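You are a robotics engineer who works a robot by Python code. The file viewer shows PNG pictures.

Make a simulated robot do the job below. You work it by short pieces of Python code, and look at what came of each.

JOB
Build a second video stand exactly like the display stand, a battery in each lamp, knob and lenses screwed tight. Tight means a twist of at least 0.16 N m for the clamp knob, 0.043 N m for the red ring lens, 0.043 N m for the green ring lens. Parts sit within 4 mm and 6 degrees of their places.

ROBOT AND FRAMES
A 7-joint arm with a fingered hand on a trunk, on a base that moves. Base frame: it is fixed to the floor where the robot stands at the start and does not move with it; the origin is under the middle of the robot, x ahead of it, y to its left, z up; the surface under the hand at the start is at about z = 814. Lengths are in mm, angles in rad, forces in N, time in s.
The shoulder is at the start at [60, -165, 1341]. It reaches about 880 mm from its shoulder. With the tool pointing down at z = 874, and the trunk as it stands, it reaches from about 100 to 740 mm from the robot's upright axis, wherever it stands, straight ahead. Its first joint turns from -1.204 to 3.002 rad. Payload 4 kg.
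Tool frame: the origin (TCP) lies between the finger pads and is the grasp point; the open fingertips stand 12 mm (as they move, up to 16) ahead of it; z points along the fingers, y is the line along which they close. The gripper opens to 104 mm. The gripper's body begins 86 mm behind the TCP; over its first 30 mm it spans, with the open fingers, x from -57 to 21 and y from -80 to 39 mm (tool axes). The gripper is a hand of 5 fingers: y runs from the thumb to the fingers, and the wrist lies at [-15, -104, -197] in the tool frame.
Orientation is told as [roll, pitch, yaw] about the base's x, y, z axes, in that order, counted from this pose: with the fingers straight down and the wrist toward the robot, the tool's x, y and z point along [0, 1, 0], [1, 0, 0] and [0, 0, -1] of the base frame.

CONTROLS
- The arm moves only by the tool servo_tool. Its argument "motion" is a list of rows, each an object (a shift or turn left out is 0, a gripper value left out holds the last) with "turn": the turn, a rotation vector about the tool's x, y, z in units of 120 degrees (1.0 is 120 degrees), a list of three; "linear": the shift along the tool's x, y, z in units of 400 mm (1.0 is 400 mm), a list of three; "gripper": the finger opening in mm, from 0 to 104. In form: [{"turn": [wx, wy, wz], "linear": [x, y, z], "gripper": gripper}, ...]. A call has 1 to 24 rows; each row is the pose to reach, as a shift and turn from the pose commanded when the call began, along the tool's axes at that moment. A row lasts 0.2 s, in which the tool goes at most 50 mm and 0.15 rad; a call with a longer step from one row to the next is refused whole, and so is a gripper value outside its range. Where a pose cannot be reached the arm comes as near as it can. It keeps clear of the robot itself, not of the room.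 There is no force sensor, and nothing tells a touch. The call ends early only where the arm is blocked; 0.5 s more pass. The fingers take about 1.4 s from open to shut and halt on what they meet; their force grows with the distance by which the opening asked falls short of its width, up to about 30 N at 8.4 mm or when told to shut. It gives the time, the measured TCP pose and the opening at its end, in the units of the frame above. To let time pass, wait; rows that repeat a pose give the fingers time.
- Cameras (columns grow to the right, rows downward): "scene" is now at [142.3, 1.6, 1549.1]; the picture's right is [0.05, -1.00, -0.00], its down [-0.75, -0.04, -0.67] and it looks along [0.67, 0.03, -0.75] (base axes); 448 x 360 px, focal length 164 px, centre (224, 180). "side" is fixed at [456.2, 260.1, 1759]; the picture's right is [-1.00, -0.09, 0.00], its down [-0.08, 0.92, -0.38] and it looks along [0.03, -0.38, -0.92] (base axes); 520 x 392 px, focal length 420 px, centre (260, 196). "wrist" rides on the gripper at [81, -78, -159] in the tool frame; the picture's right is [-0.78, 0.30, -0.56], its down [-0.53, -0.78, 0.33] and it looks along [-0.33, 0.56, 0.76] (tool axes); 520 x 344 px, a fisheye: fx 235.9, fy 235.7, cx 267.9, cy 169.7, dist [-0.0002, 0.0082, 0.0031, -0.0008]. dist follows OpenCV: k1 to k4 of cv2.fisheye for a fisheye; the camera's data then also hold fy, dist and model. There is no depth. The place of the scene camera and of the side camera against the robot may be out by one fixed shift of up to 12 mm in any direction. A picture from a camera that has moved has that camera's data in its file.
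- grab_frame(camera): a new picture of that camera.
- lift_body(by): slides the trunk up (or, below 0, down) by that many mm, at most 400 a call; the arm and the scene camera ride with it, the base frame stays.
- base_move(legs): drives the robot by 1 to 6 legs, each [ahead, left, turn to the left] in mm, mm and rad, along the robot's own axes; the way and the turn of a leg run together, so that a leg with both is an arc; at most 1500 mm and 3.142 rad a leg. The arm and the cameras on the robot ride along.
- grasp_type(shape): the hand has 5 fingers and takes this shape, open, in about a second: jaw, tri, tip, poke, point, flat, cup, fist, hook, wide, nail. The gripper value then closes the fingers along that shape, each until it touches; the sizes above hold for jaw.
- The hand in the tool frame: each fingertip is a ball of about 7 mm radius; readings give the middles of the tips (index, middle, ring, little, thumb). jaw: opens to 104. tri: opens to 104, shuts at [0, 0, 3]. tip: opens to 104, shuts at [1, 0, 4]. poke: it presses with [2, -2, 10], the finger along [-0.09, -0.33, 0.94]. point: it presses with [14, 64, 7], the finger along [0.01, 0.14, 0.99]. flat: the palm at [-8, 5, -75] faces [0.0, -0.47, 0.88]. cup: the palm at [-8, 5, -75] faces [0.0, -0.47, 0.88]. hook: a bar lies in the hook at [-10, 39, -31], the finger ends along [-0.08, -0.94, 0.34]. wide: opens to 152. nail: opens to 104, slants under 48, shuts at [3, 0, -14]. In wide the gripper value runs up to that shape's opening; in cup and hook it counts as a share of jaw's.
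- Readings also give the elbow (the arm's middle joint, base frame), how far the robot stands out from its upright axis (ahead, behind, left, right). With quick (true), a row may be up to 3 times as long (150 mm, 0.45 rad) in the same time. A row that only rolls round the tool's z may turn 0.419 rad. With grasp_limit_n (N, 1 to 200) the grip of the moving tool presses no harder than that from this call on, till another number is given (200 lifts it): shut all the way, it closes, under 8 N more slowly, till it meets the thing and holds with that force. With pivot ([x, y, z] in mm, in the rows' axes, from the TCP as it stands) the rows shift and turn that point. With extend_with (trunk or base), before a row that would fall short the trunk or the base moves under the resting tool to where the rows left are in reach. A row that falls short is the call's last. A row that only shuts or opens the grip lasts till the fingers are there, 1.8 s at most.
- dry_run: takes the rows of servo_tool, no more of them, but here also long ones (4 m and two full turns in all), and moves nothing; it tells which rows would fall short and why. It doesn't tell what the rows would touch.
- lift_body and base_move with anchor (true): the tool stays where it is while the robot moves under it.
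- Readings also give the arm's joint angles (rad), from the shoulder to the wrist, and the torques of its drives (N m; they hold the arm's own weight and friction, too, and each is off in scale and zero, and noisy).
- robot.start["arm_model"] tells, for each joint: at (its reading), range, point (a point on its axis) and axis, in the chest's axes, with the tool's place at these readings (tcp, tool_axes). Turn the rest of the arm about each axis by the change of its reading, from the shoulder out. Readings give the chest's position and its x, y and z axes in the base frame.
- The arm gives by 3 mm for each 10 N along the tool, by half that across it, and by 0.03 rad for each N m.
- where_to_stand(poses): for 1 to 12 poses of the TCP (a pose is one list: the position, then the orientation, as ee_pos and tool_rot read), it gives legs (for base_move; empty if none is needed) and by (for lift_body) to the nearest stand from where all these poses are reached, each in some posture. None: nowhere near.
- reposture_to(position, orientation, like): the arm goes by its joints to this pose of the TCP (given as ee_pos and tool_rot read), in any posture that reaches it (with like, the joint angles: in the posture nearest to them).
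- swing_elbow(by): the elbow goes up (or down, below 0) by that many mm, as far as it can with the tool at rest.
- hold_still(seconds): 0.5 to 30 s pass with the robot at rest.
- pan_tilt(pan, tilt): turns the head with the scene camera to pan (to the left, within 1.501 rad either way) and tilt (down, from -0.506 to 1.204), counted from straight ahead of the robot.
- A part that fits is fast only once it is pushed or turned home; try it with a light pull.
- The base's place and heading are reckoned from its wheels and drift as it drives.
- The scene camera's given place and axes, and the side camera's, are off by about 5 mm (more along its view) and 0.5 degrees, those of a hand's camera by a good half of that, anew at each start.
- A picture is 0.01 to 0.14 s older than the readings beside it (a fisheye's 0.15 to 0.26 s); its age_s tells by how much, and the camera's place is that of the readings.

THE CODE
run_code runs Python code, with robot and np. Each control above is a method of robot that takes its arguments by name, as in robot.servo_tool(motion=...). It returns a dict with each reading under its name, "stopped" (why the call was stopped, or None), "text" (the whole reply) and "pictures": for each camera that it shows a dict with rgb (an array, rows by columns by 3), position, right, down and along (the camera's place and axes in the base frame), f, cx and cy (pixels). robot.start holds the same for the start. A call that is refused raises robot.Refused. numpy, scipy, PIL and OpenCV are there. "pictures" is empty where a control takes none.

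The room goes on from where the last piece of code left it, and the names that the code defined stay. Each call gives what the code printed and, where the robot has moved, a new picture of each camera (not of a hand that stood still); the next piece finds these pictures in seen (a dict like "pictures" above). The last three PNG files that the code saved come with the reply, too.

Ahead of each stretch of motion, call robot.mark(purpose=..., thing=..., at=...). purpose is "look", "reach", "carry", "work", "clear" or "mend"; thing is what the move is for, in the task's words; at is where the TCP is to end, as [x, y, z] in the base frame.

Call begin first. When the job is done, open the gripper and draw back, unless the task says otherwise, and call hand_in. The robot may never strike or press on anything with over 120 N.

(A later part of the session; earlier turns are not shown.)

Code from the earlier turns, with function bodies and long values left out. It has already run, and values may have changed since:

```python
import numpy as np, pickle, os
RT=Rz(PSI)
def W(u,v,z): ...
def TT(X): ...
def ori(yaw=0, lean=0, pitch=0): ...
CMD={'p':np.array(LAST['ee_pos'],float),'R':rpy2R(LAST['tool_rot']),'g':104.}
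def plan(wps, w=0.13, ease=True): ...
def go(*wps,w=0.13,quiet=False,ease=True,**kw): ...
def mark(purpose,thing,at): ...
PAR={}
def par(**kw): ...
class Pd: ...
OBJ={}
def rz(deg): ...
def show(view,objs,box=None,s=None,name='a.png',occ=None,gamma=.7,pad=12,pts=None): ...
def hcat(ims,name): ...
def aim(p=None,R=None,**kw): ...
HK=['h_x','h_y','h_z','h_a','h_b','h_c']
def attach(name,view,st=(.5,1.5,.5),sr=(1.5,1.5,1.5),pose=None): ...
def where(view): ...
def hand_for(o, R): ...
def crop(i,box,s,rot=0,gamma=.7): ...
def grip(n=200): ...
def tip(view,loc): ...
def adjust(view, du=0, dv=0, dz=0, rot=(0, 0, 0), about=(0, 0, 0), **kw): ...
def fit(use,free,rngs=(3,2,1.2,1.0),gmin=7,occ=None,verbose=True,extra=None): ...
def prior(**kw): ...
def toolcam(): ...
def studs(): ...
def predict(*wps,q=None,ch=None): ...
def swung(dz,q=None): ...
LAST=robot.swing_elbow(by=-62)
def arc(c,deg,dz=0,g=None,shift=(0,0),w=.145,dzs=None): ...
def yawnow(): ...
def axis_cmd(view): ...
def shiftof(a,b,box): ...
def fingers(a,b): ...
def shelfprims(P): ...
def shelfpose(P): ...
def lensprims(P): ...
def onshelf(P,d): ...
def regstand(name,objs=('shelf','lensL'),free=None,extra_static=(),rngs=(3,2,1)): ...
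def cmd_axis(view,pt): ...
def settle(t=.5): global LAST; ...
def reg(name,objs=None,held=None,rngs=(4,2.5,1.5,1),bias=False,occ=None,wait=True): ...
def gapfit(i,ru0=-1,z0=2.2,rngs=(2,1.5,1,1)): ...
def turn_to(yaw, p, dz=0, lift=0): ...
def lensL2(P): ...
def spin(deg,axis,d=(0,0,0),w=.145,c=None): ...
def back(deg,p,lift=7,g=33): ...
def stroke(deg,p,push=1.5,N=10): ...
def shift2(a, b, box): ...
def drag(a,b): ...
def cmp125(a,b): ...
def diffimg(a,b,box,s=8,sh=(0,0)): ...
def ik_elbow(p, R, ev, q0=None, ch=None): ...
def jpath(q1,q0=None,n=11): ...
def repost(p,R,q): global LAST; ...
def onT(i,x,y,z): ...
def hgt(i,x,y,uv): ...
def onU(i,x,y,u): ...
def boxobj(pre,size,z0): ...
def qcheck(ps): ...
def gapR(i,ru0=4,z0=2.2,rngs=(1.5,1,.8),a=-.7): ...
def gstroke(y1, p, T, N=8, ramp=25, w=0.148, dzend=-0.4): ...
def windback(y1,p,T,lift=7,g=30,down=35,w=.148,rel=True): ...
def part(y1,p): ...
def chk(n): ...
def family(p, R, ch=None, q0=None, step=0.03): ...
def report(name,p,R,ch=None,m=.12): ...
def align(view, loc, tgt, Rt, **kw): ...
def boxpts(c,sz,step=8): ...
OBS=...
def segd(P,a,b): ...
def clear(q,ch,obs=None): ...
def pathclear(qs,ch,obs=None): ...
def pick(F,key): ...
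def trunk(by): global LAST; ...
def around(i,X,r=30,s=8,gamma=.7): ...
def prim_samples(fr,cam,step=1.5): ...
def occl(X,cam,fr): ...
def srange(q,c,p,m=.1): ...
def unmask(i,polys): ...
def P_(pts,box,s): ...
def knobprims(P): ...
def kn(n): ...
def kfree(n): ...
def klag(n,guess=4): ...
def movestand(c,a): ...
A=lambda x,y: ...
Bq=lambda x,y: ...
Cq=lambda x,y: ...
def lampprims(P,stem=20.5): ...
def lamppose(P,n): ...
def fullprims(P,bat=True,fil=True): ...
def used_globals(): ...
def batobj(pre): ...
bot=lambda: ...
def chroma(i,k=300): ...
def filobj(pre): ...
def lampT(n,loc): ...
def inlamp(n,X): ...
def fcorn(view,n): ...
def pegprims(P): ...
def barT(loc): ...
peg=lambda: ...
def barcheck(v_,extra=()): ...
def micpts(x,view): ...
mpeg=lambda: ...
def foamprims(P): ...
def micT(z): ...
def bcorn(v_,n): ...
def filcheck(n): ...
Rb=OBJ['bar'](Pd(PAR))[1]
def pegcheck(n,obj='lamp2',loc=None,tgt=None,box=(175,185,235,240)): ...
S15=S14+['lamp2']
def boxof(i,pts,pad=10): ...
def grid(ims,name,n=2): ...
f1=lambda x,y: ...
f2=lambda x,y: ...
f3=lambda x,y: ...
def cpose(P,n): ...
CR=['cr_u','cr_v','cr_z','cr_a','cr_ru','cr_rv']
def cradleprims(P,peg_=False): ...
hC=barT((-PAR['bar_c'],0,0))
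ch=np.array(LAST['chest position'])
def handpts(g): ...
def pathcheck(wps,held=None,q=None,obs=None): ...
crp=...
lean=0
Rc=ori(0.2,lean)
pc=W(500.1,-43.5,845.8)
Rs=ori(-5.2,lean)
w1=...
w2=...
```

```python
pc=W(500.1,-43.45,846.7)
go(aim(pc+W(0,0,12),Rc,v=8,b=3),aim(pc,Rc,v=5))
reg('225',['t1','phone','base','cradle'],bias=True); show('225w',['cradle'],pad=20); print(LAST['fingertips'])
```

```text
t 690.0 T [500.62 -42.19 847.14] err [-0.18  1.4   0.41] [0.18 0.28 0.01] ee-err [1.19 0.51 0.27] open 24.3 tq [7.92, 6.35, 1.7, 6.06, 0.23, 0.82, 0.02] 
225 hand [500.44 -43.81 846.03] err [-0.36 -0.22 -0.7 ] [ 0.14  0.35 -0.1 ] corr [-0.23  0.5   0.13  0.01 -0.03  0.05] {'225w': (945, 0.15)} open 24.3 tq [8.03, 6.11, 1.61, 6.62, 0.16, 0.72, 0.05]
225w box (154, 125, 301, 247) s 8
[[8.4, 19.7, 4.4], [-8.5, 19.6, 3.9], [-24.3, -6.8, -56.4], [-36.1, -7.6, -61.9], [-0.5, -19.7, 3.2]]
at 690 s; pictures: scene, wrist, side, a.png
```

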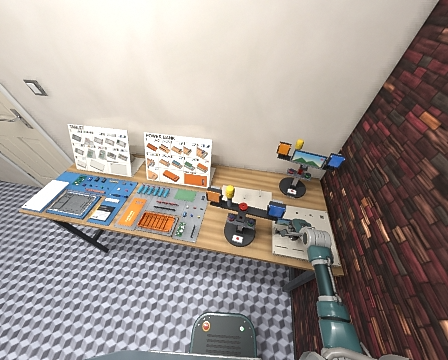

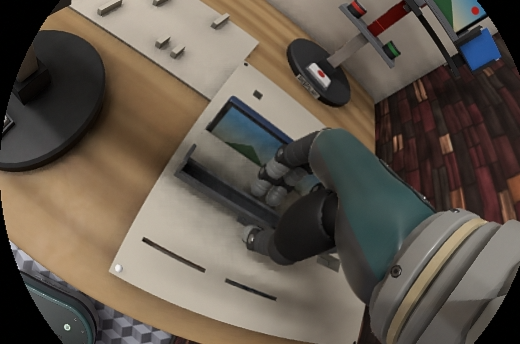

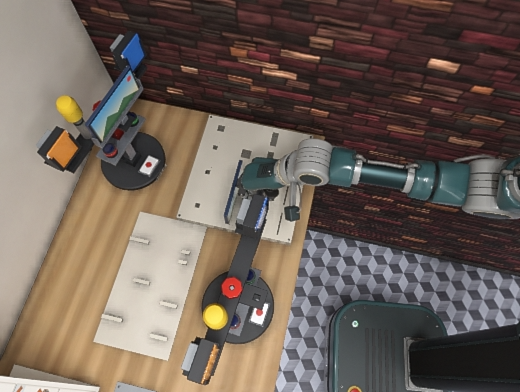

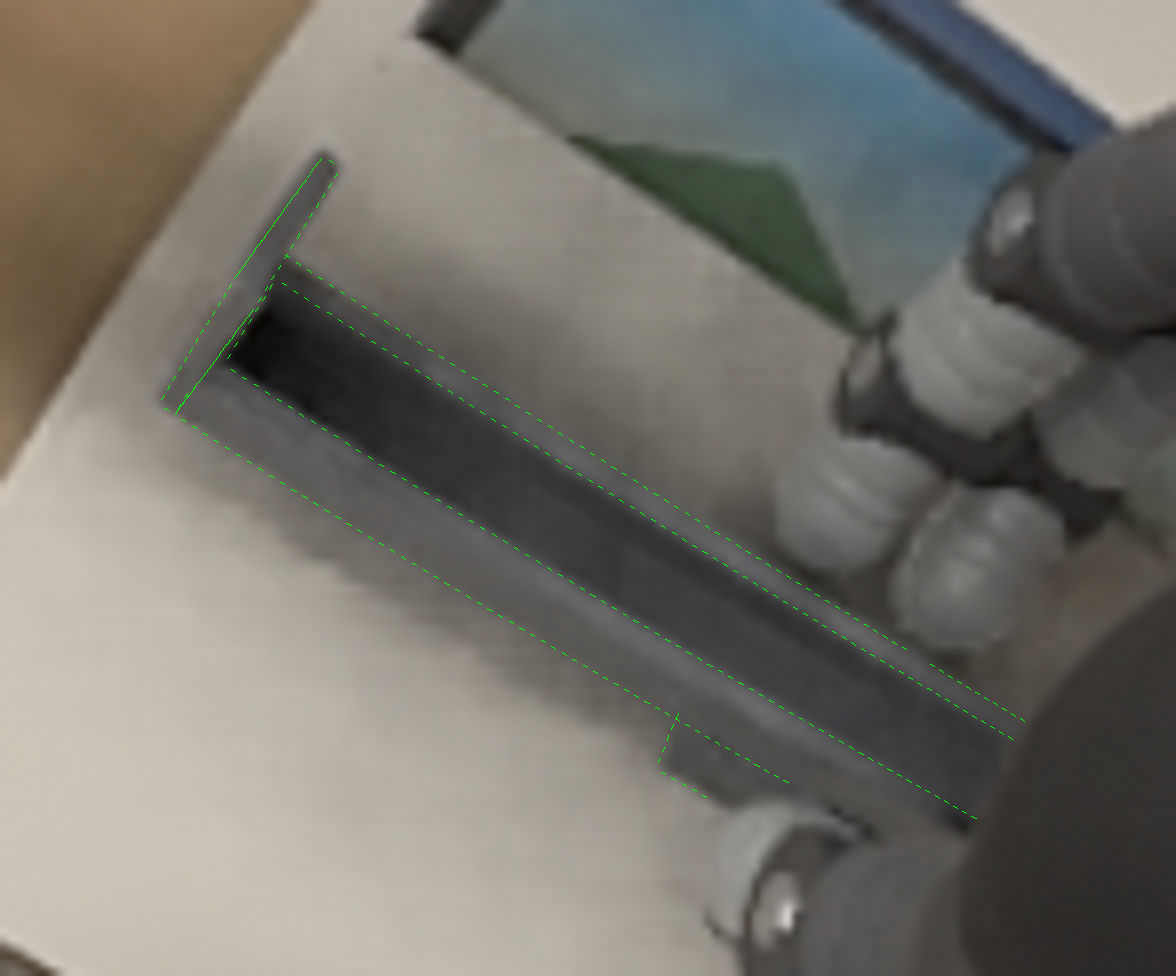

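```python
grip(18)
reg('226',['t1','phone','base'],occ=['cradle'])
for k in CR: prior(**{k:(PAR[k],1.)})
fit({'226w':['cradle'],'226s':['cradle']},CR,rngs=(2.5,1.5,1))
attach('cradle','226w')
OBJ['cradle']=lambda P:(*cpose(P,'cr'),cradleprims(P,True))
mark('carry','phone cradle',W(*(hC+[0,0,23.5])))
go(dict(p=CMD['p']+W(0,0,18),v=6),dict(p=CMD['p']+W(0,0,40),v=12))
reg('227',['t1','phone','base'],held='cradle')
fit({'227w':['cradle'],'227s':['cradle']},HK,rngs=(2.5,1.5,1)); where('227w')
box=(160,125,300,265); hcat([crop('227w',box,6,gamma=.55),show('227w',['cradle'],box=box,s=6,name=None,gamma=.55)],'a.png'); print(LAST['fingertips'])
hcat([around('227s',(500,-43,870),45,8,gamma=.55),crop('227w',(215,200,265,250),14,gamma=.55)],'b.png')
```

```text
t 692.0 T [500.59 -44.6  846.72] err [-0.21 -1.02 -0.01] [ 0.05  0.36 -0.06] ee-err [ 0.1   0.36 -0.23] open 8.9 tq [7.86, 5.5, 1.59, 6.16, 0.14, 0.75, 0.06] 
[[7.8, 11.9, 3.2], [-8.5, 12.1, 4.5], [-24.9, -7.4, -61.0], [-36.1, -7.6, -67.8], [0.2, -12.6, 3.2]]
226 hand [500.54 -43.89 846.44] err [-0.26 -0.31 -0.28] [ 0.1   0.38 -0.07] corr [ 0.01  0.21  0.03 -0.   -0.02  0.  ] {'226w': (627, 0.15)} open 8.9 tq [7.91, 5.52, 1.46, 6.43, 0.18, 0.74, 0.06]
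cr_u=500.57(0.26) cr_v=-43.85(0.18) cr_z=823.21(0.42) cr_a=0.82(0.17) cr_ru=-0.05(0.26) cr_rv=0.51(0.56)
{'226w': (246, 0.19), '226s': (72, 0.39)}
in hand [ 0.11  0.12 23.23]
t 693.9 T [499.77 -44.34 887.02] err [-1.03 -0.75  0.3 ] [ 0.06  0.27 -0.08] ee-err [-0.41  1.1  -0.23] open 8.8 tq [8.04, 6.05, 1.8, 6.32, 0.21, 0.75, 0.05] 
227 hand [500.06 -43.56 885.99] err [-0.74  0.02 -0.74] [ 0.09  0.35 -0.05] corr [-0.06  0.3   0.4   0.01 -0.02 -0.04] {'227w': (706, 0.17)} open 8.8 tq [8.3, 6.0, 1.66, 6.37, 0.14, 0.82, 0.07]
h_x=0.66(0.15) h_y=-0.10(0.17) h_z=0.11(0.34) h_a=-0.47(0.30) h_b=1.21(0.31) h_c=-1.07(0.17)
{'227w': (302, 0.14), '227s': (91, 0.41)}
held at [500.   -42.86 862.64] rot [-0.55  1.69 -0.23]
227w box (160, 125, 300, 265) s 6
[[8.2, 11.4, 3.8], [-8.5, 12.1, 4.5], [-24.4, -4.1, -66.1], [-37.5, -5.6, -70.3], [0.2, -12.6, 3.2]]
227s (213, 148, 303, 238) [ 417.  313. 1759.]
at 694 s; pictures: scene, wrist, side, a.png, b.png
```

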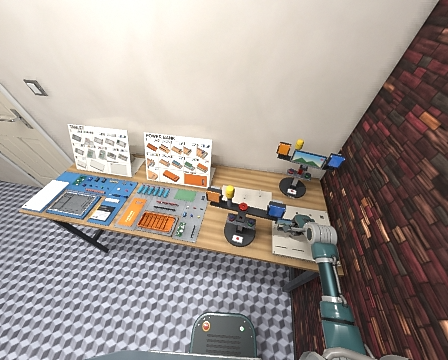

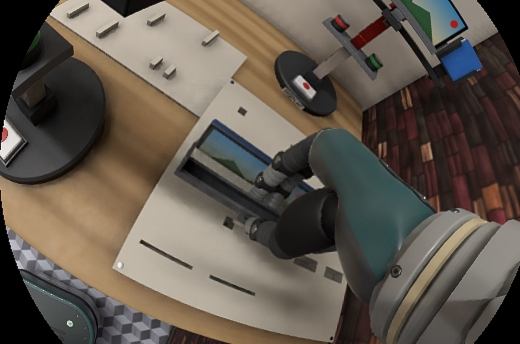

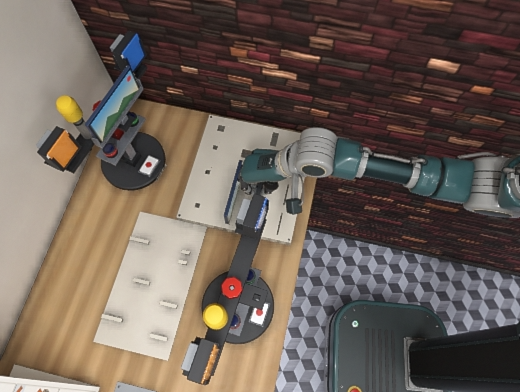

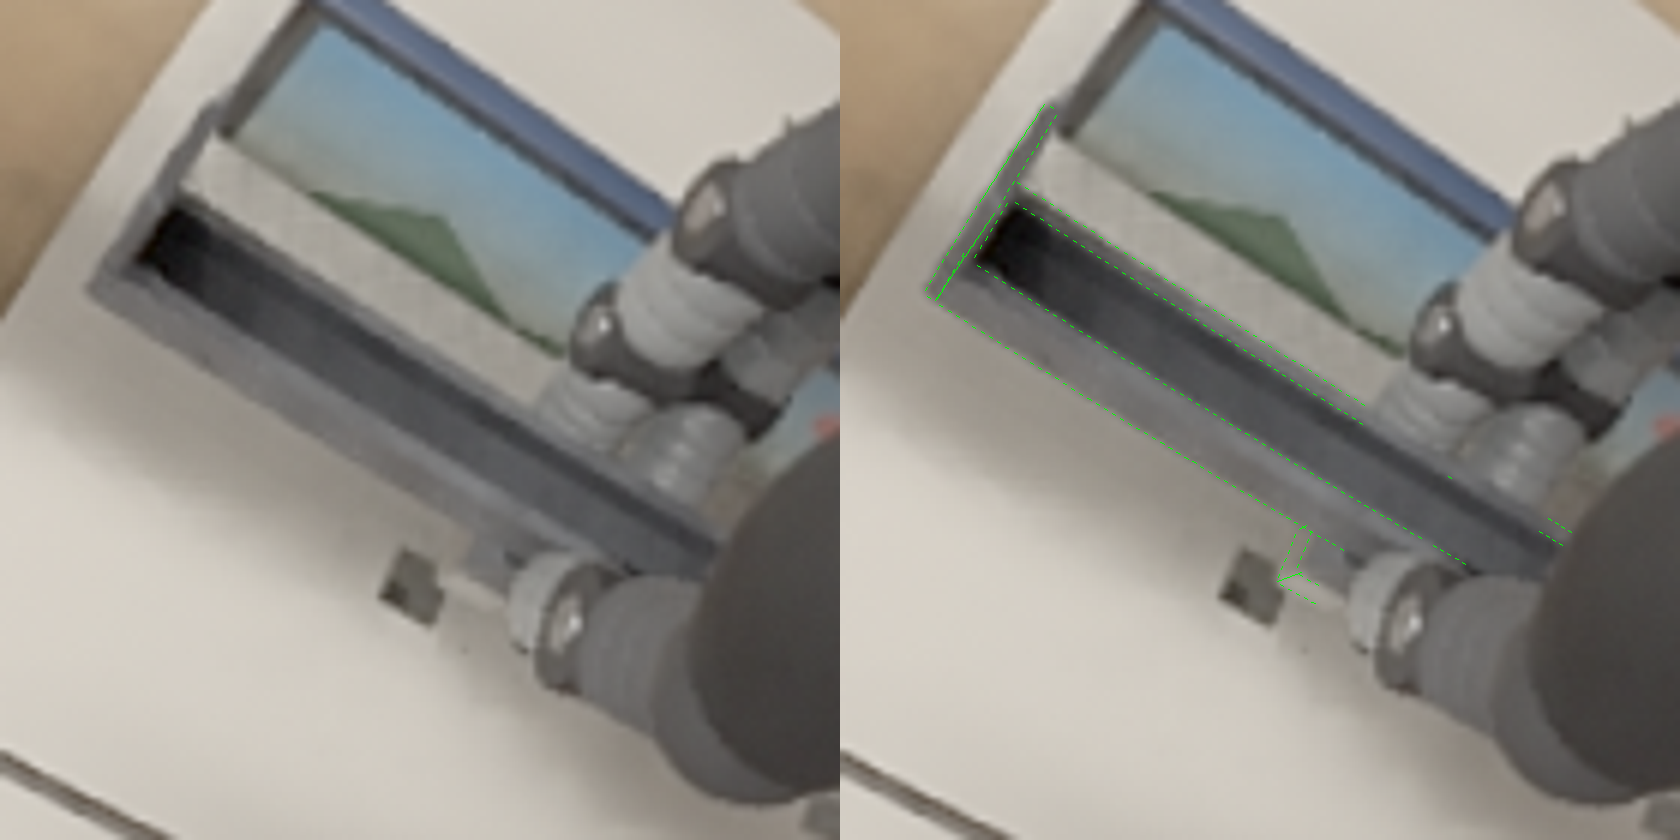

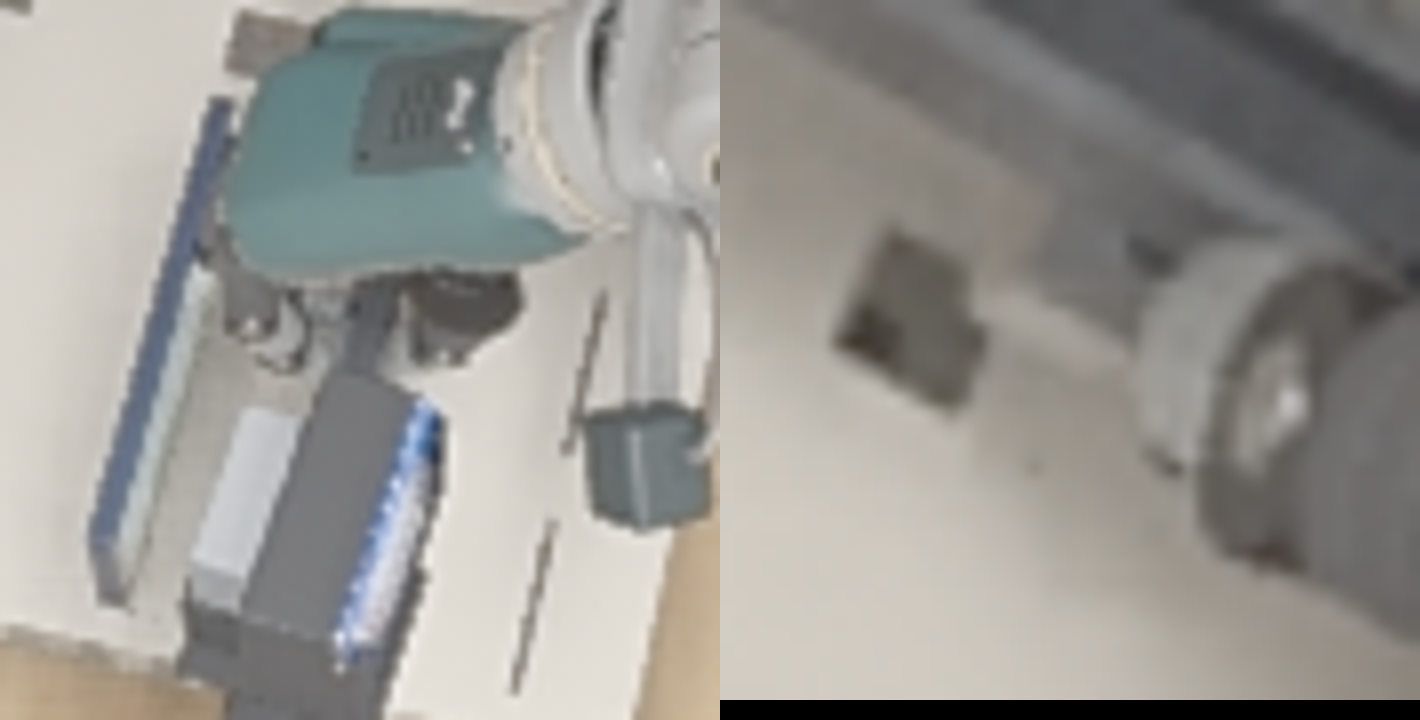

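```python
for k in HK: PAR[k]=0.
fit({'227w':['cradle']},HK,rngs=(2.5,1.5,1)); where('227w')
cpeg=lambda:(PAR['cp_o'],PAR['cp_v'],-PAR['cp_L'])
o=hC+[0,0,8]-Rb@np.array(cpeg()); ph,Rh=hand_for(o,Rb); print(TT(ph),TT(Rh[:,2]))
wps=[dict(p=W(412,-55,940),b=50),dict(p=W(392,20,1015),b=50),dict(p=W(392,190,1078),R=Rh,b=35),dict(p=ph,R=Rh,v=22)]
qs=pathcheck(wps,crp)
```

```text
h_x=0.83(0.16) h_y=-0.07(0.19) h_z=0.10(0.41) h_a=0.43(0.26) h_b=1.40(0.36) h_c=-0.47(0.21)
{'227w': (306, 0.16)}
held at [500.02 -42.69 862.65] rot [0.35 1.89 0.37]
[ 444.75  206.93 1072.34] [ 0.03 -0.01 -1.  ]
end q [ 0.08 -0.12 -0.36  2.16 -0.44 -1.67  0.39] elbow [ 102.93   94.55 1073.98] min elbow v -77.0 min wrist v -64.0 limit margins [0.81 0.28 2.18 0.13 2.4  0.31 2.61]
clearance upper,fore,wrist,hand,cam [290.  95.  78.  33.  32.] at [12  0  0 12  0] of 13
fingers [82. 82. 78. 63. 40. 26. 28. 32. 41. 44. 41. 29. 21.]
held [101.  86.  69.  54.  55.  58.  48.  31.  41.  26.  16.  10.   9.]
at 694 s; pictures: none, as the robot has not moved
```

```python
par(th_u=(500.1,2),th_v=(-43.5,2),th_W=(11.5,1)); fit({'227w':['thole']},['th_u','th_v','th_W'],rngs=(2.5,1.5,1))
go(*wps)
S16=S15+['foam']
reg('228',S15,held='cradle',bias=True)
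for k in HK: prior(**{k:(PAR[k],1.5)})
fit({'228w':['cradle'],'228s':['cradle']},HK,rngs=(2.5,1.5,1),occ=S16); where('228w'); print(tip('228w',cpeg())-hC,TT(LAST['elbow']))
box=(160,125,300,265); hcat([crop('228w',box,6,gamma=.55),show('228w',['cradle','bar'],box=box,s=6,name=None,gamma=.55)],'a.png'); print(LAST['fingertips'])
show('228s',['cradle','bar'],name='b.png',gamma=.55)
```

```text
th_u=500.11(0.19) th_v=-43.38(0.18) th_W=11.42(0.25)
{'227w': (24, 0.1)}
t 697.6 T [ 445.79  206.86 1072.14] err [ 1.04 -0.06 -0.2 ] [ 0.12 -0.03  0.08] ee-err [ 0.25  0.28 -0.24] open 8.8 tq [9.79, -1.15, 0.82, 5.65, -0.49, 0.76, 0.1] 
228 hand [ 445.59  206.81 1072.17] err [ 0.84 -0.11 -0.17] [ 0.11 -0.05  0.16] corr [ 0.23  0.26 -0.05  0.03  0.04 -0.07] {'228w': (1456, 0.18)} open 8.8 tq [9.78, -1.42, 0.89, 5.67, -0.41, 0.63, 0.07]
h_x=1.13(0.13) h_y=0.38(0.15) h_z=0.52(0.26) h_a=0.46(0.20) h_b=0.87(0.34) h_c=-0.51(0.12)
{'228w': (310, 0.19), '228s': (208, 0.2)}
held at [ 446.82  207.78 1048.43] rot [ 0.16 -0.4  -4.95]
[1.52 0.22 7.43] [ 156.97   13.12 1082.2 ]
228w box (160, 125, 300, 265) s 6
[[8.2, 11.4, 3.8], [-8.5, 12.1, 4.5], [-24.4, -4.1, -66.1], [-37.5, -5.6, -70.3], [0.2, -12.6, 3.2]]
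228s box (181, 202, 286, 388) s 6
at 698 s; pictures: scene, wrist, side, a.png, b.png
```

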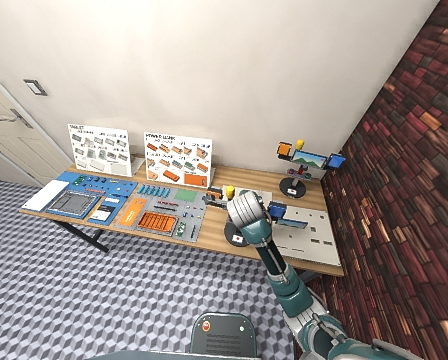

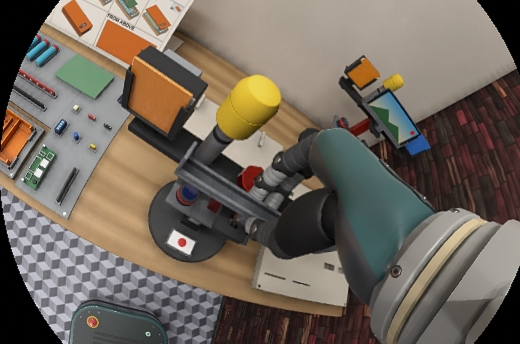

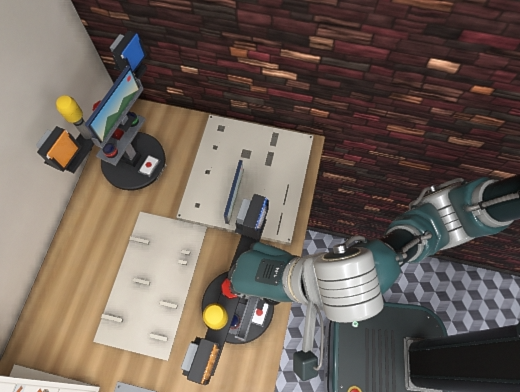

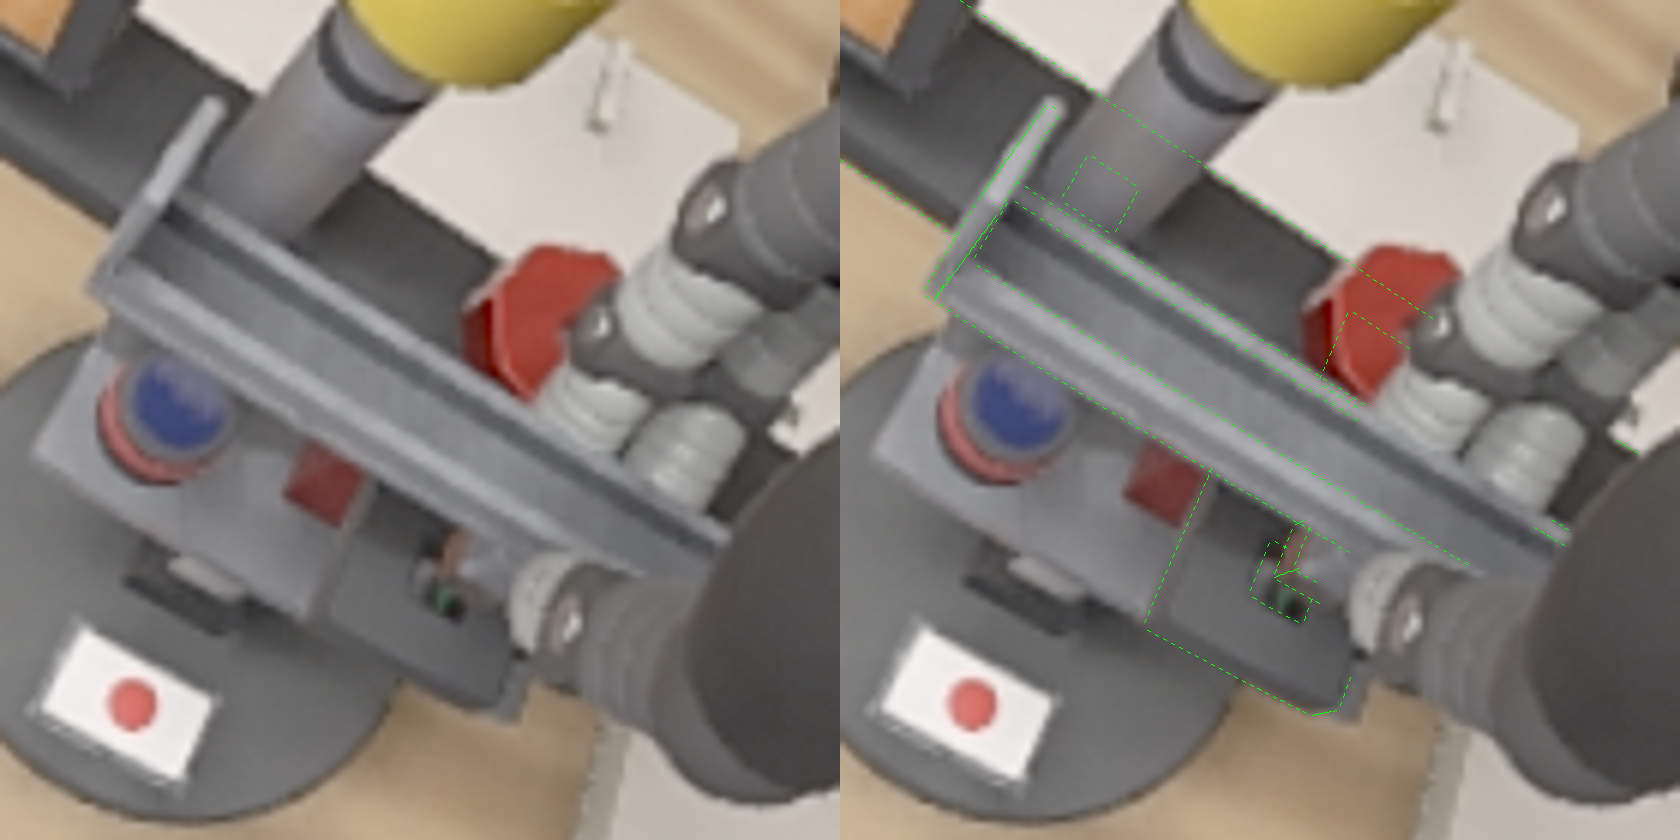

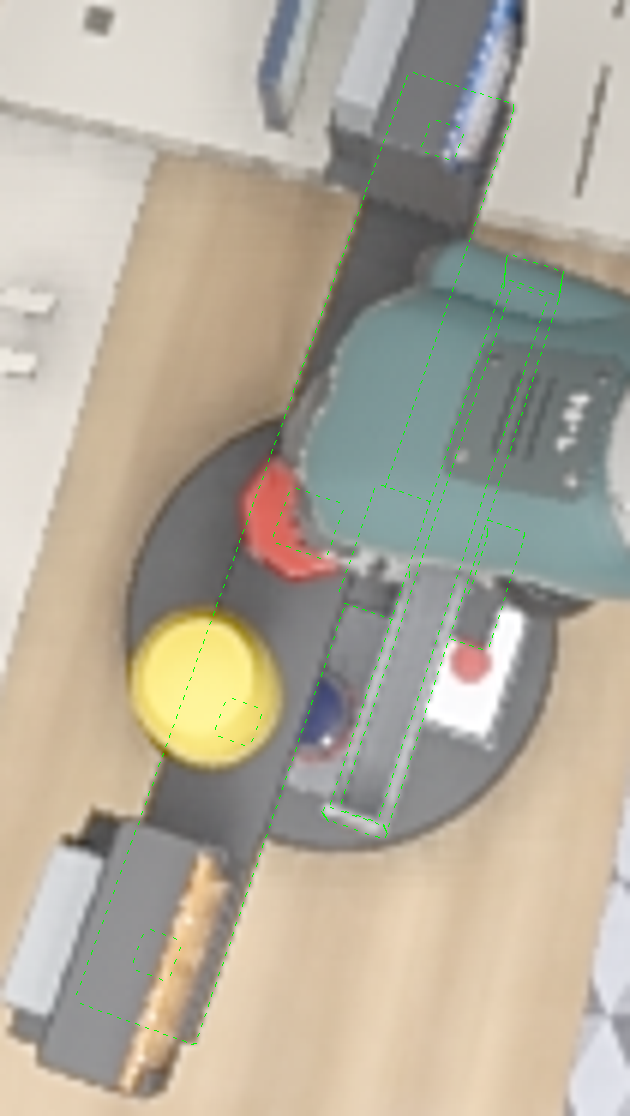

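```python
box=(224,205,254,235)
grid([crop('227w',box,22,gamma=.55),show('227w',['cradle'],box=box,s=22,name=None,gamma=.55),crop('228w',box,22,gamma=.55),show('228w',['cradle','bar'],box=box,s=22,name=None,gamma=.55)],'a.png')
```

```text
227w box (224, 205, 254, 235) s 22
228w box (224, 205, 254, 235) s 22
at 698 s; pictures: a.png
```

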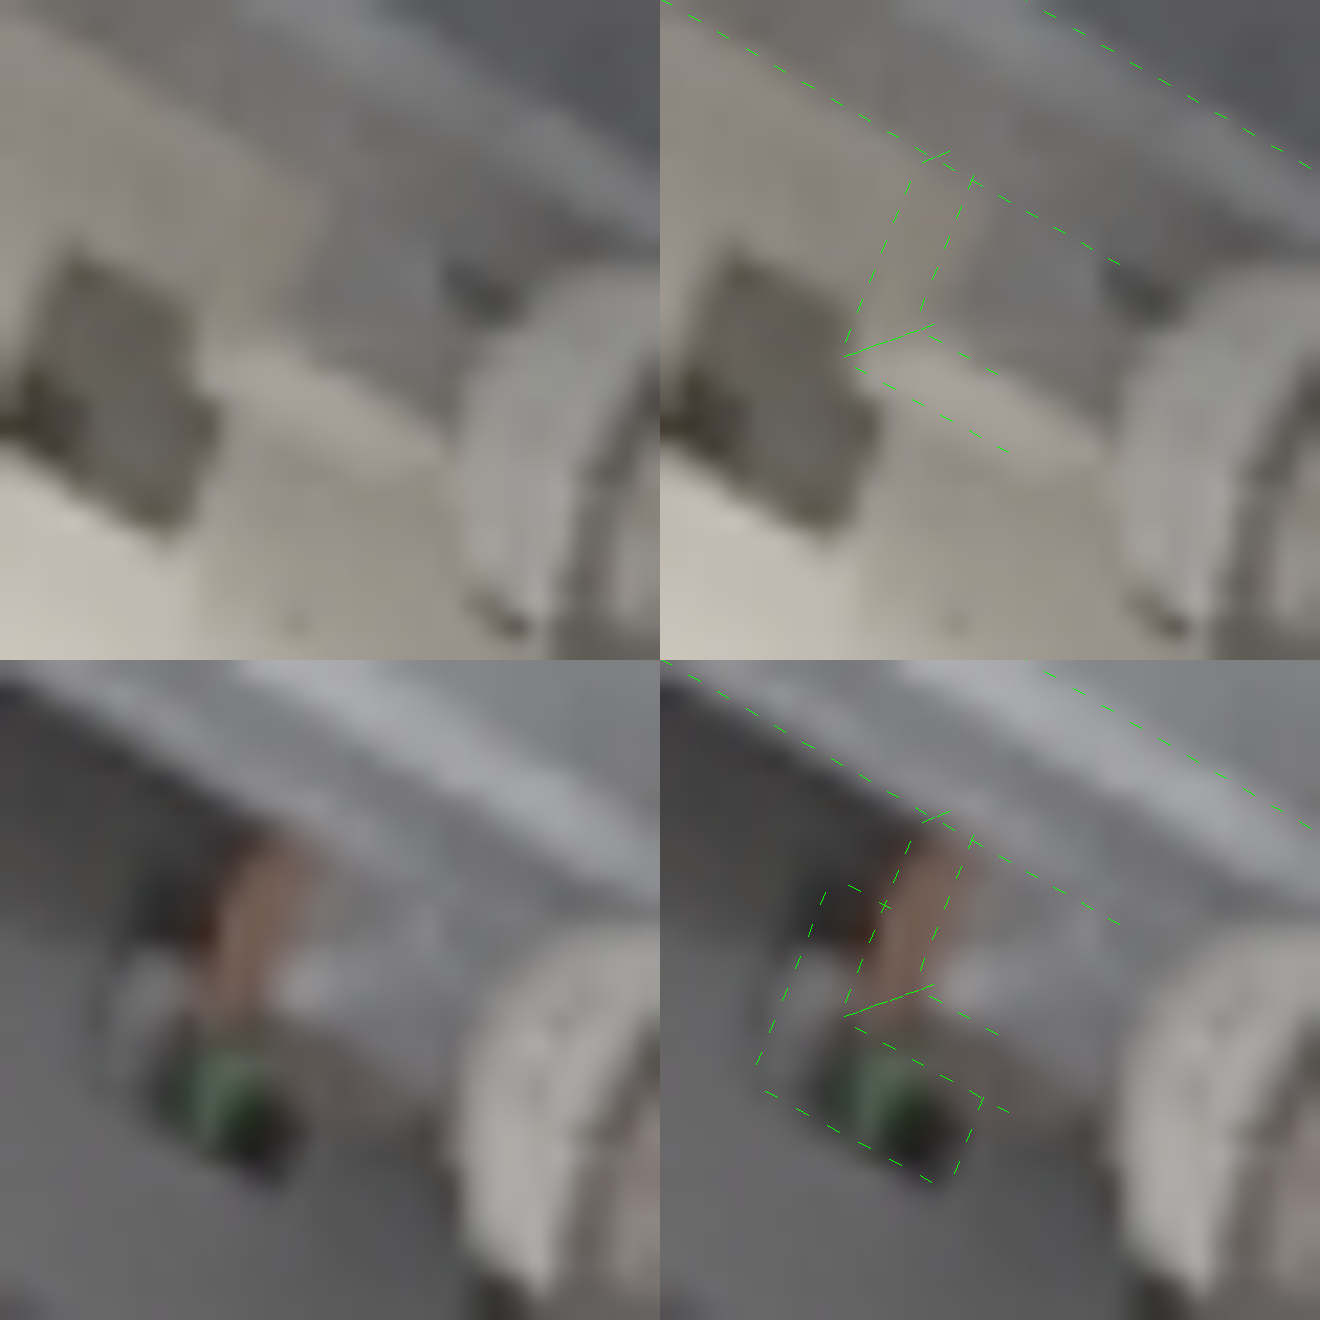

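```python
d=align('228w',cpeg(),hC+[0,0,2.6],Rb,v=2); go(d)
def crcheck(n):
    reg(n,S15,held='cradle')
    for k in HK: prior(**{k:(PAR[k],.6)})
    fit({n+'w':['cradle'],n+'s':['cradle']},HK,rngs=(1.5,1,1),occ=S16); where(n+'w'); print('tip - hole',tip(n+'w',cpeg())-hC)
    box=(220,200,256,236); hcat([crop(n+'w',box,20,gamma=.55),show(n+'w',['cradle','bar'],box=box,s=20,name=None,gamma=.55)],'a.png')
crcheck('229')
```

```text
shift [-1.52 -0.22 -4.83] rot [-0.1   0.58 -0.12]
t 698.9 T [ 442.51  206.11 1065.8 ] err [-1.13 -0.67 -1.72] [ 0.21 -0.09  0.24] ee-err [ 0.27  0.28 -1.42] open 8.8 tq [11.02, -0.22, 1.7, 5.19, -0.31, 0.69, 0.02] 
229 hand [ 444.2   206.62 1067.29] err [ 0.56 -0.17 -0.23] [ 0.2  -0.11  0.3 ] corr [-0.13 -0.9  -0.05  0.07  0.01 -0.07] {'229w': (1432, 0.18)} open 8.8 tq [10.52, -0.76, 1.24, 5.57, -0.41, 0.59, 0.08]
h_x=0.97(0.12) h_y=0.29(0.14) h_z=0.52(0.24) h_a=0.07(0.20) h_b=0.81(0.32) h_c=-0.91(0.13)
{'229w': (308, 0.18), '229s': (194, 0.17)}
held at [ 445.11  207.43 1043.54] rot [-0.27  0.07 -5.33]
tip - hole [-0.34 -0.26  2.54]
229w box (220, 200, 256, 236) s 20
at 699 s; pictures: scene, wrist, side, a.png
```

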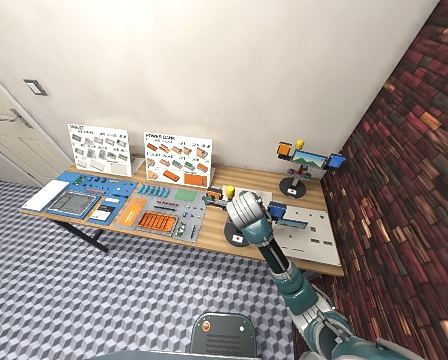

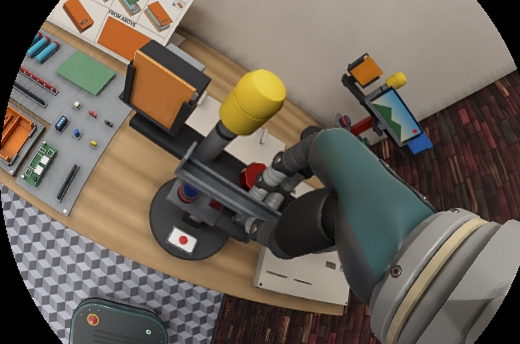

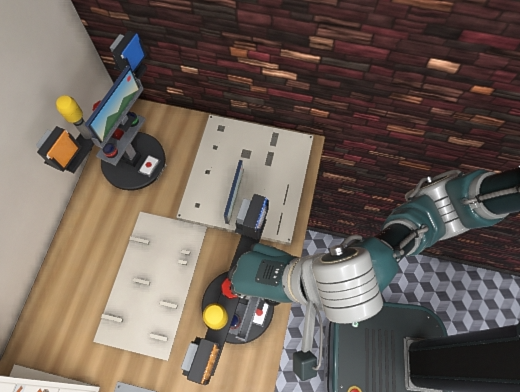

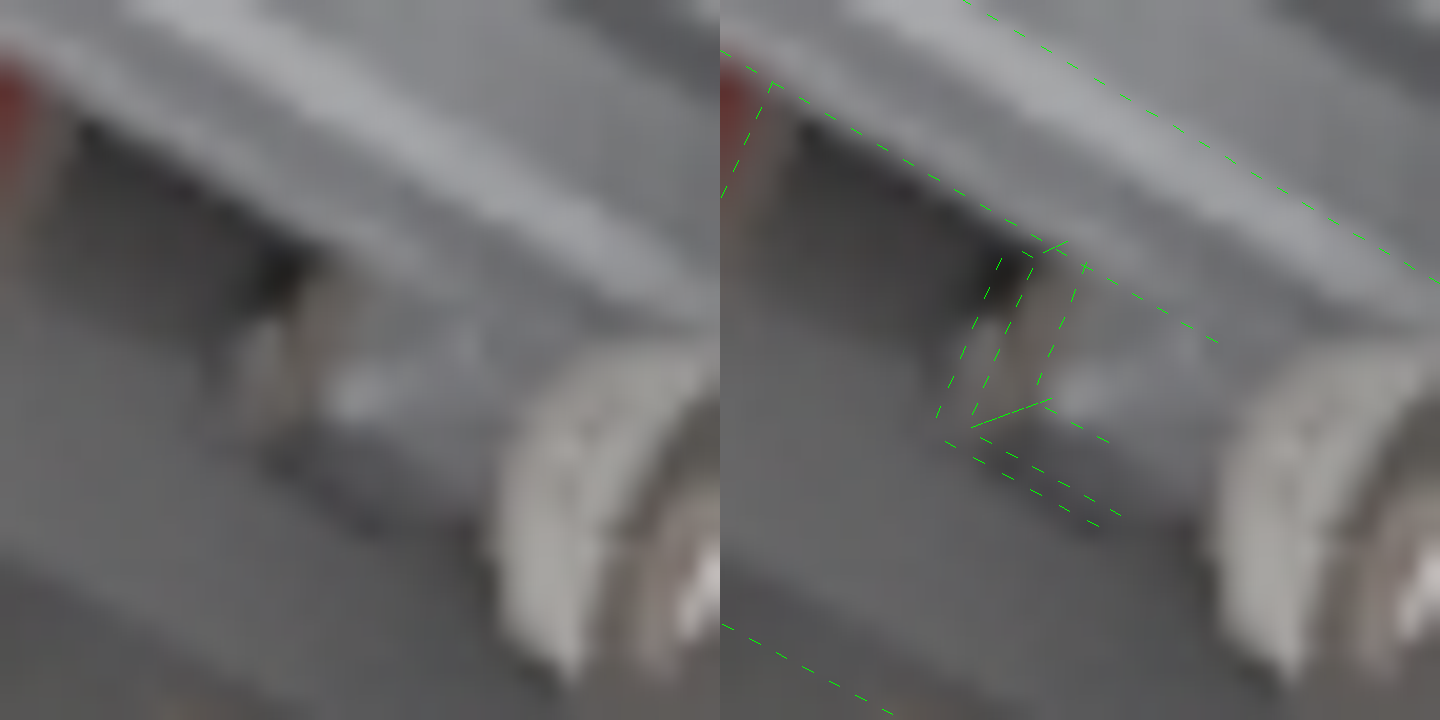

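```python
d=align('229w',cpeg(),hC+[0.1,0,1.8],Rb,v=1.2); d2=dict(p=d['p']+W(0,0,-4.2),v=1.5)
mark('work','phone cradle',d2['p']-W(0,0,15)); go(d,d2); crcheck('230')
```

```text
shift [ 0.44  0.26 -0.74] rot [0.31 0.09 0.26]
t 700.6 T [ 445.39  205.51 1061.95] err [ 1.24 -1.31 -0.63] [-0.13 -0.26  0.02] ee-err [ 0.34 -0.29 -0.38] open 9.4 tq [9.84, -0.35, 1.53, 5.5, -0.4, 0.67, 0.08] 
230 hand [ 444.84  206.36 1062.44] err [ 0.7  -0.46 -0.14] [-0.14 -0.18  0.03] corr [-0.14 -0.36 -0.52  0.    0.01 -0.09] {'230w': (1445, 0.18)} open 9.4 tq [10.05, -0.59, 1.33, 5.51, -0.41, 0.56, 0.08]
h_x=0.77(0.15) h_y=0.15(0.16) h_z=0.26(0.25) h_a=0.69(0.22) h_b=0.93(0.34) h_c=-1.20(0.13)
{'230w': (292, 0.15), '230s': (196, 0.22)}
held at [ 445.59  206.97 1038.96] rot [ 0.32  0.19 -5.63]
tip - hole [ 0.12 -0.54 -2.05]
230w box (220, 200, 256, 236) s 20
at 701 s; pictures: scene, wrist, side, a.png
```

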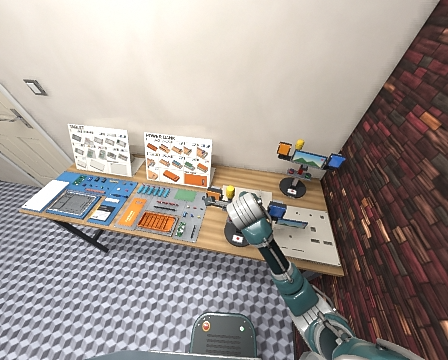

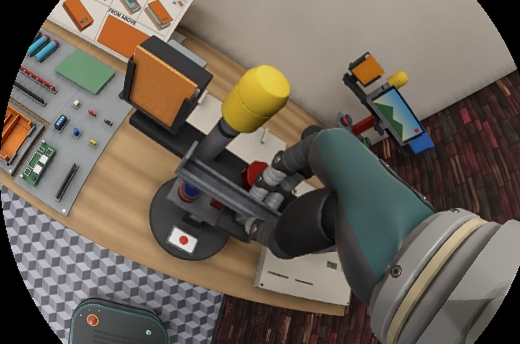

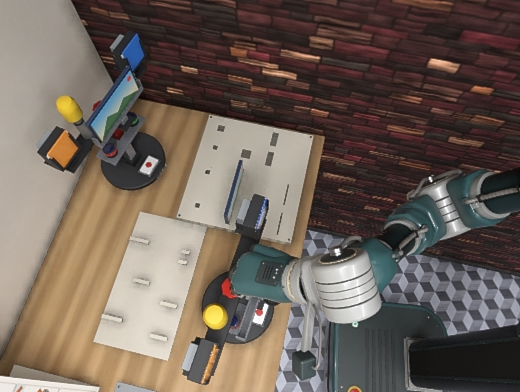

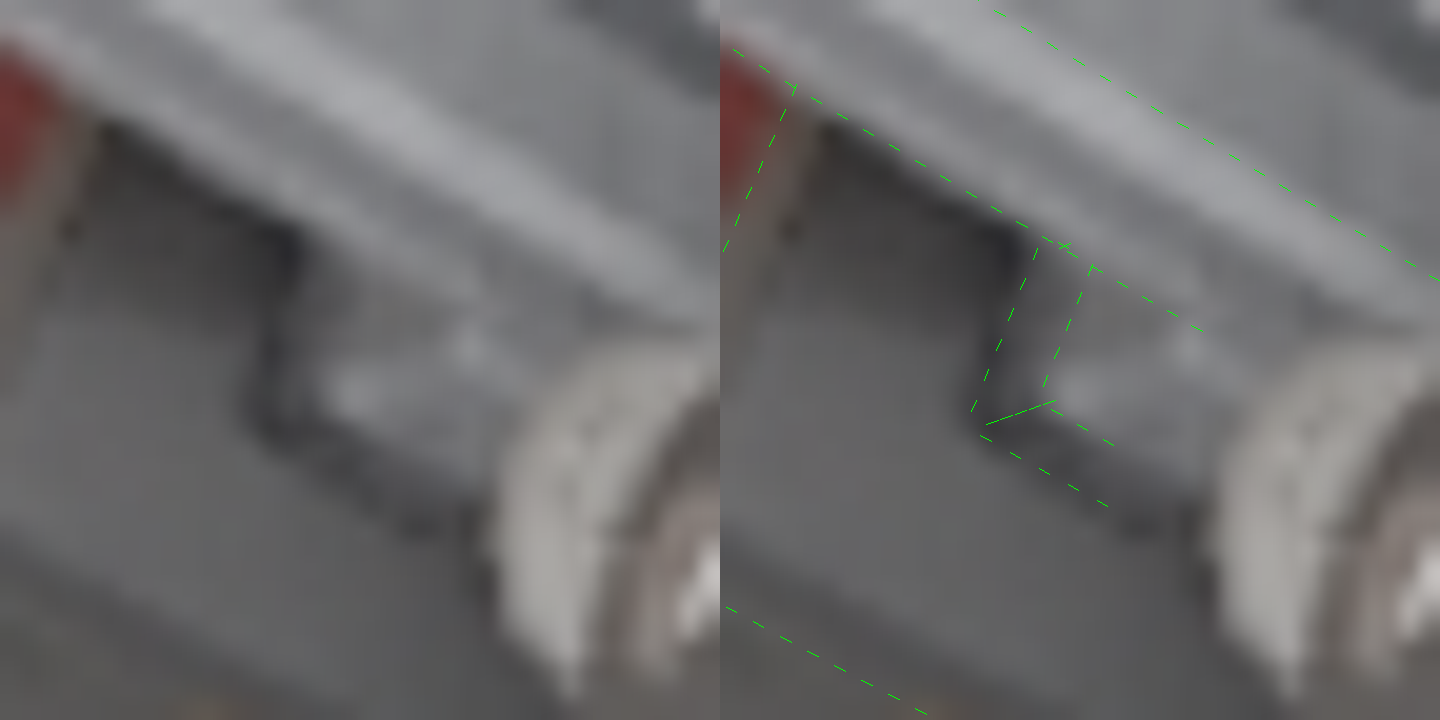

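```python
d=align('230w',(0,0,0),hC+[0,0,9],Rb,v=3); go(d,dict(p=d['p']+W(0,0,-8.6),v=3)); crcheck('231'); barcheck('231',['cradle'])
box=(160,125,300,265); hcat([crop('231w',box,6,gamma=.55),show('231w',['cradle','bar','knob'],box=box,s=6,name=None,gamma=.55)],'a.png')
```

```text
shift [-0.17  0.63 -5.85] rot [-0.29  0.    0.56]
t 702.6 T [ 445.42  207.47 1049.08] err [ 1.44 -0.09  0.94] [ 0.23 -0.2  -0.11] ee-err [-0.49  0.35  1.47] open 9.5 tq [9.73, -0.39, 1.44, 5.74, -0.43, 0.56, 0.07] 
231 hand [ 444.73  207.16 1049.55] err [ 0.75 -0.41  1.41] [ 0.15 -0.1  -0.03] corr [ 0.27 -0.16  0.29 -0.02  0.06 -0.12] {'231w': (1521, 0.18)} open 9.4 tq [10.4, -0.61, 1.32, 5.5, -0.41, 0.63, 0.07]
h_x=0.85(0.16) h_y=0.39(0.18) h_z=0.42(0.26) h_a=0.54(0.23) h_b=0.73(0.38) h_c=-2.52(0.13)
{'231w': (294, 0.17), '231s': (193, 0.19)}
held at [ 445.69  207.84 1025.89] rot [ 0.17  0.07 -6.44]
tip - hole [  0.24   0.28 -15.11]
231w box (220, 200, 256, 236) s 20
bar change {'u': 0.05, 'v': 0.17, 'z': -0.08, 'a': 0.05, 'ru': 0.17, 'rv': 0.53}
231w box (160, 125, 300, 265) s 6
at 703 s; pictures: scene, wrist, side, a.png
```

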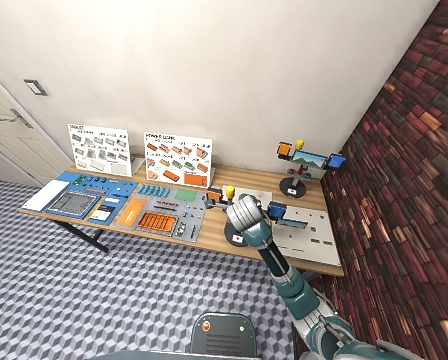

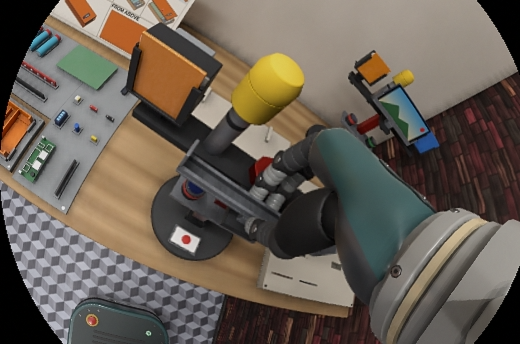

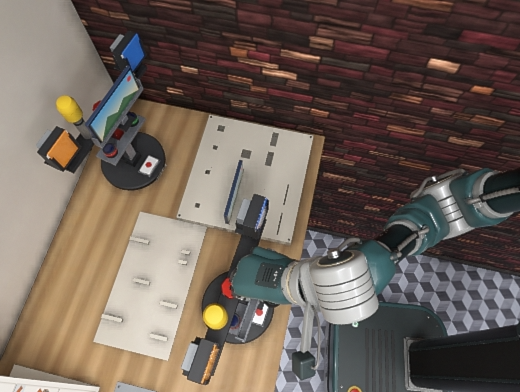

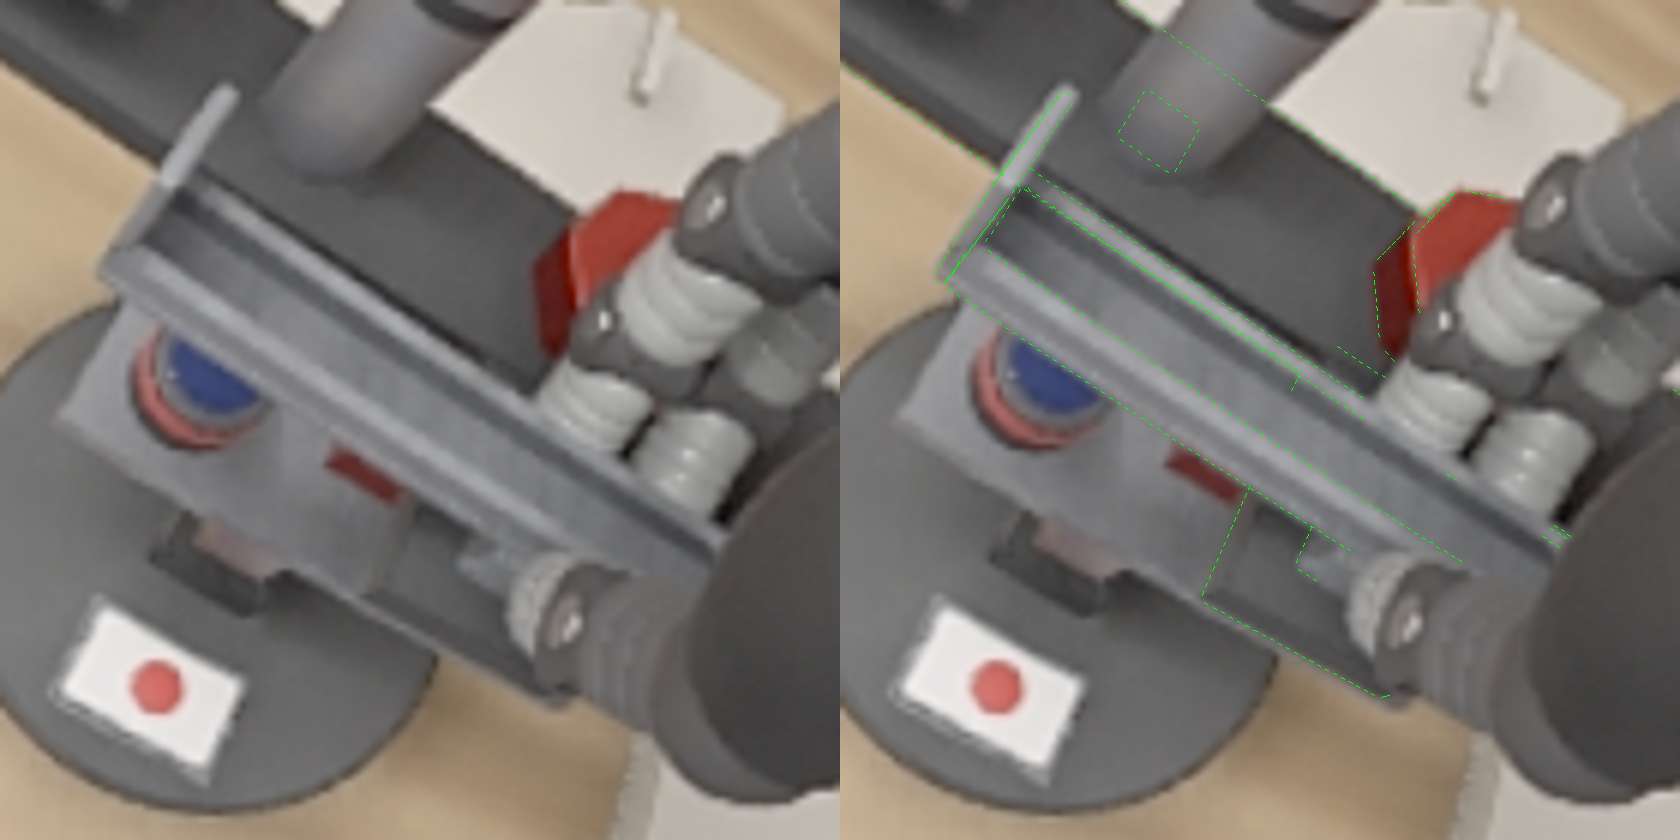

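```python
print(LAST['fingertips'])
d=adjust('231w',-0.2,-0.1,-1.0,rot=(0,0,1.3),v=1.2); go(d,dict(p=d['p']+W(0,0,-4.0),v=1.5)); crcheck('232'); barcheck('232',['cradle']); print(LAST['fingertips'])
box=(160,125,300,265); hcat([crop('232w',box,6,gamma=.55),show('232w',['cradle','bar','knob'],box=box,s=6,name=None,gamma=.55)],'a.png')
```

```text
[[8.2, 11.4, 3.8], [-9.0, 11.9, 4.4], [-24.4, -4.1, -66.1], [-37.5, -5.6, -70.3], [0.2, -12.6, 3.2]]
t 704.2 T [ 444.75  206.98 1045.54] err [ 0.96 -0.46  2.41] [ 0.29 -0.31  0.09] ee-err [1.2  0.47 3.07] open 9.5 tq [7.45, -0.03, 0.26, 3.72, 0.22, 0.14, 0.03] 
232 hand [ 444.68  207.17 1047.07] err [ 0.88 -0.28  3.94] [ 0.39 -0.21  0.05] corr [ 1.04 -0.42 -0.91 -0.07 -0.06 -0.03] {'232w': (1497, 0.16)} open 9.3 tq [7.42, -0.7, 0.43, 3.58, 0.2, 0.19, -0.02]
h_x=1.35(0.15) h_y=0.37(0.18) h_z=-0.34(0.26) h_a=0.74(0.23) h_b=0.36(0.36) h_c=-2.76(0.12)
{'232w': (301, 0.16), '232s': (197, 0.16)}
held at [ 445.66  208.47 1024.19] rot [ 0.6  -0.4  -5.31]
tip - hole [  0.36   1.03 -16.82]
232w box (220, 200, 256, 236) s 20
bar change {'u': 0.04, 'v': 0.68, 'z': 0.08, 'a': 0.13, 'ru': 0.18, 'rv': 0.46}
[[9.9, 12.5, 3.9], [-9.7, 10.8, 3.7], [-24.4, -4.1, -66.1], [-37.5, -5.6, -70.3], [0.2, -12.6, 3.2]]
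232w box (160, 125, 300, 265) s 6
at 705 s; pictures: scene, wrist, side, a.png
```

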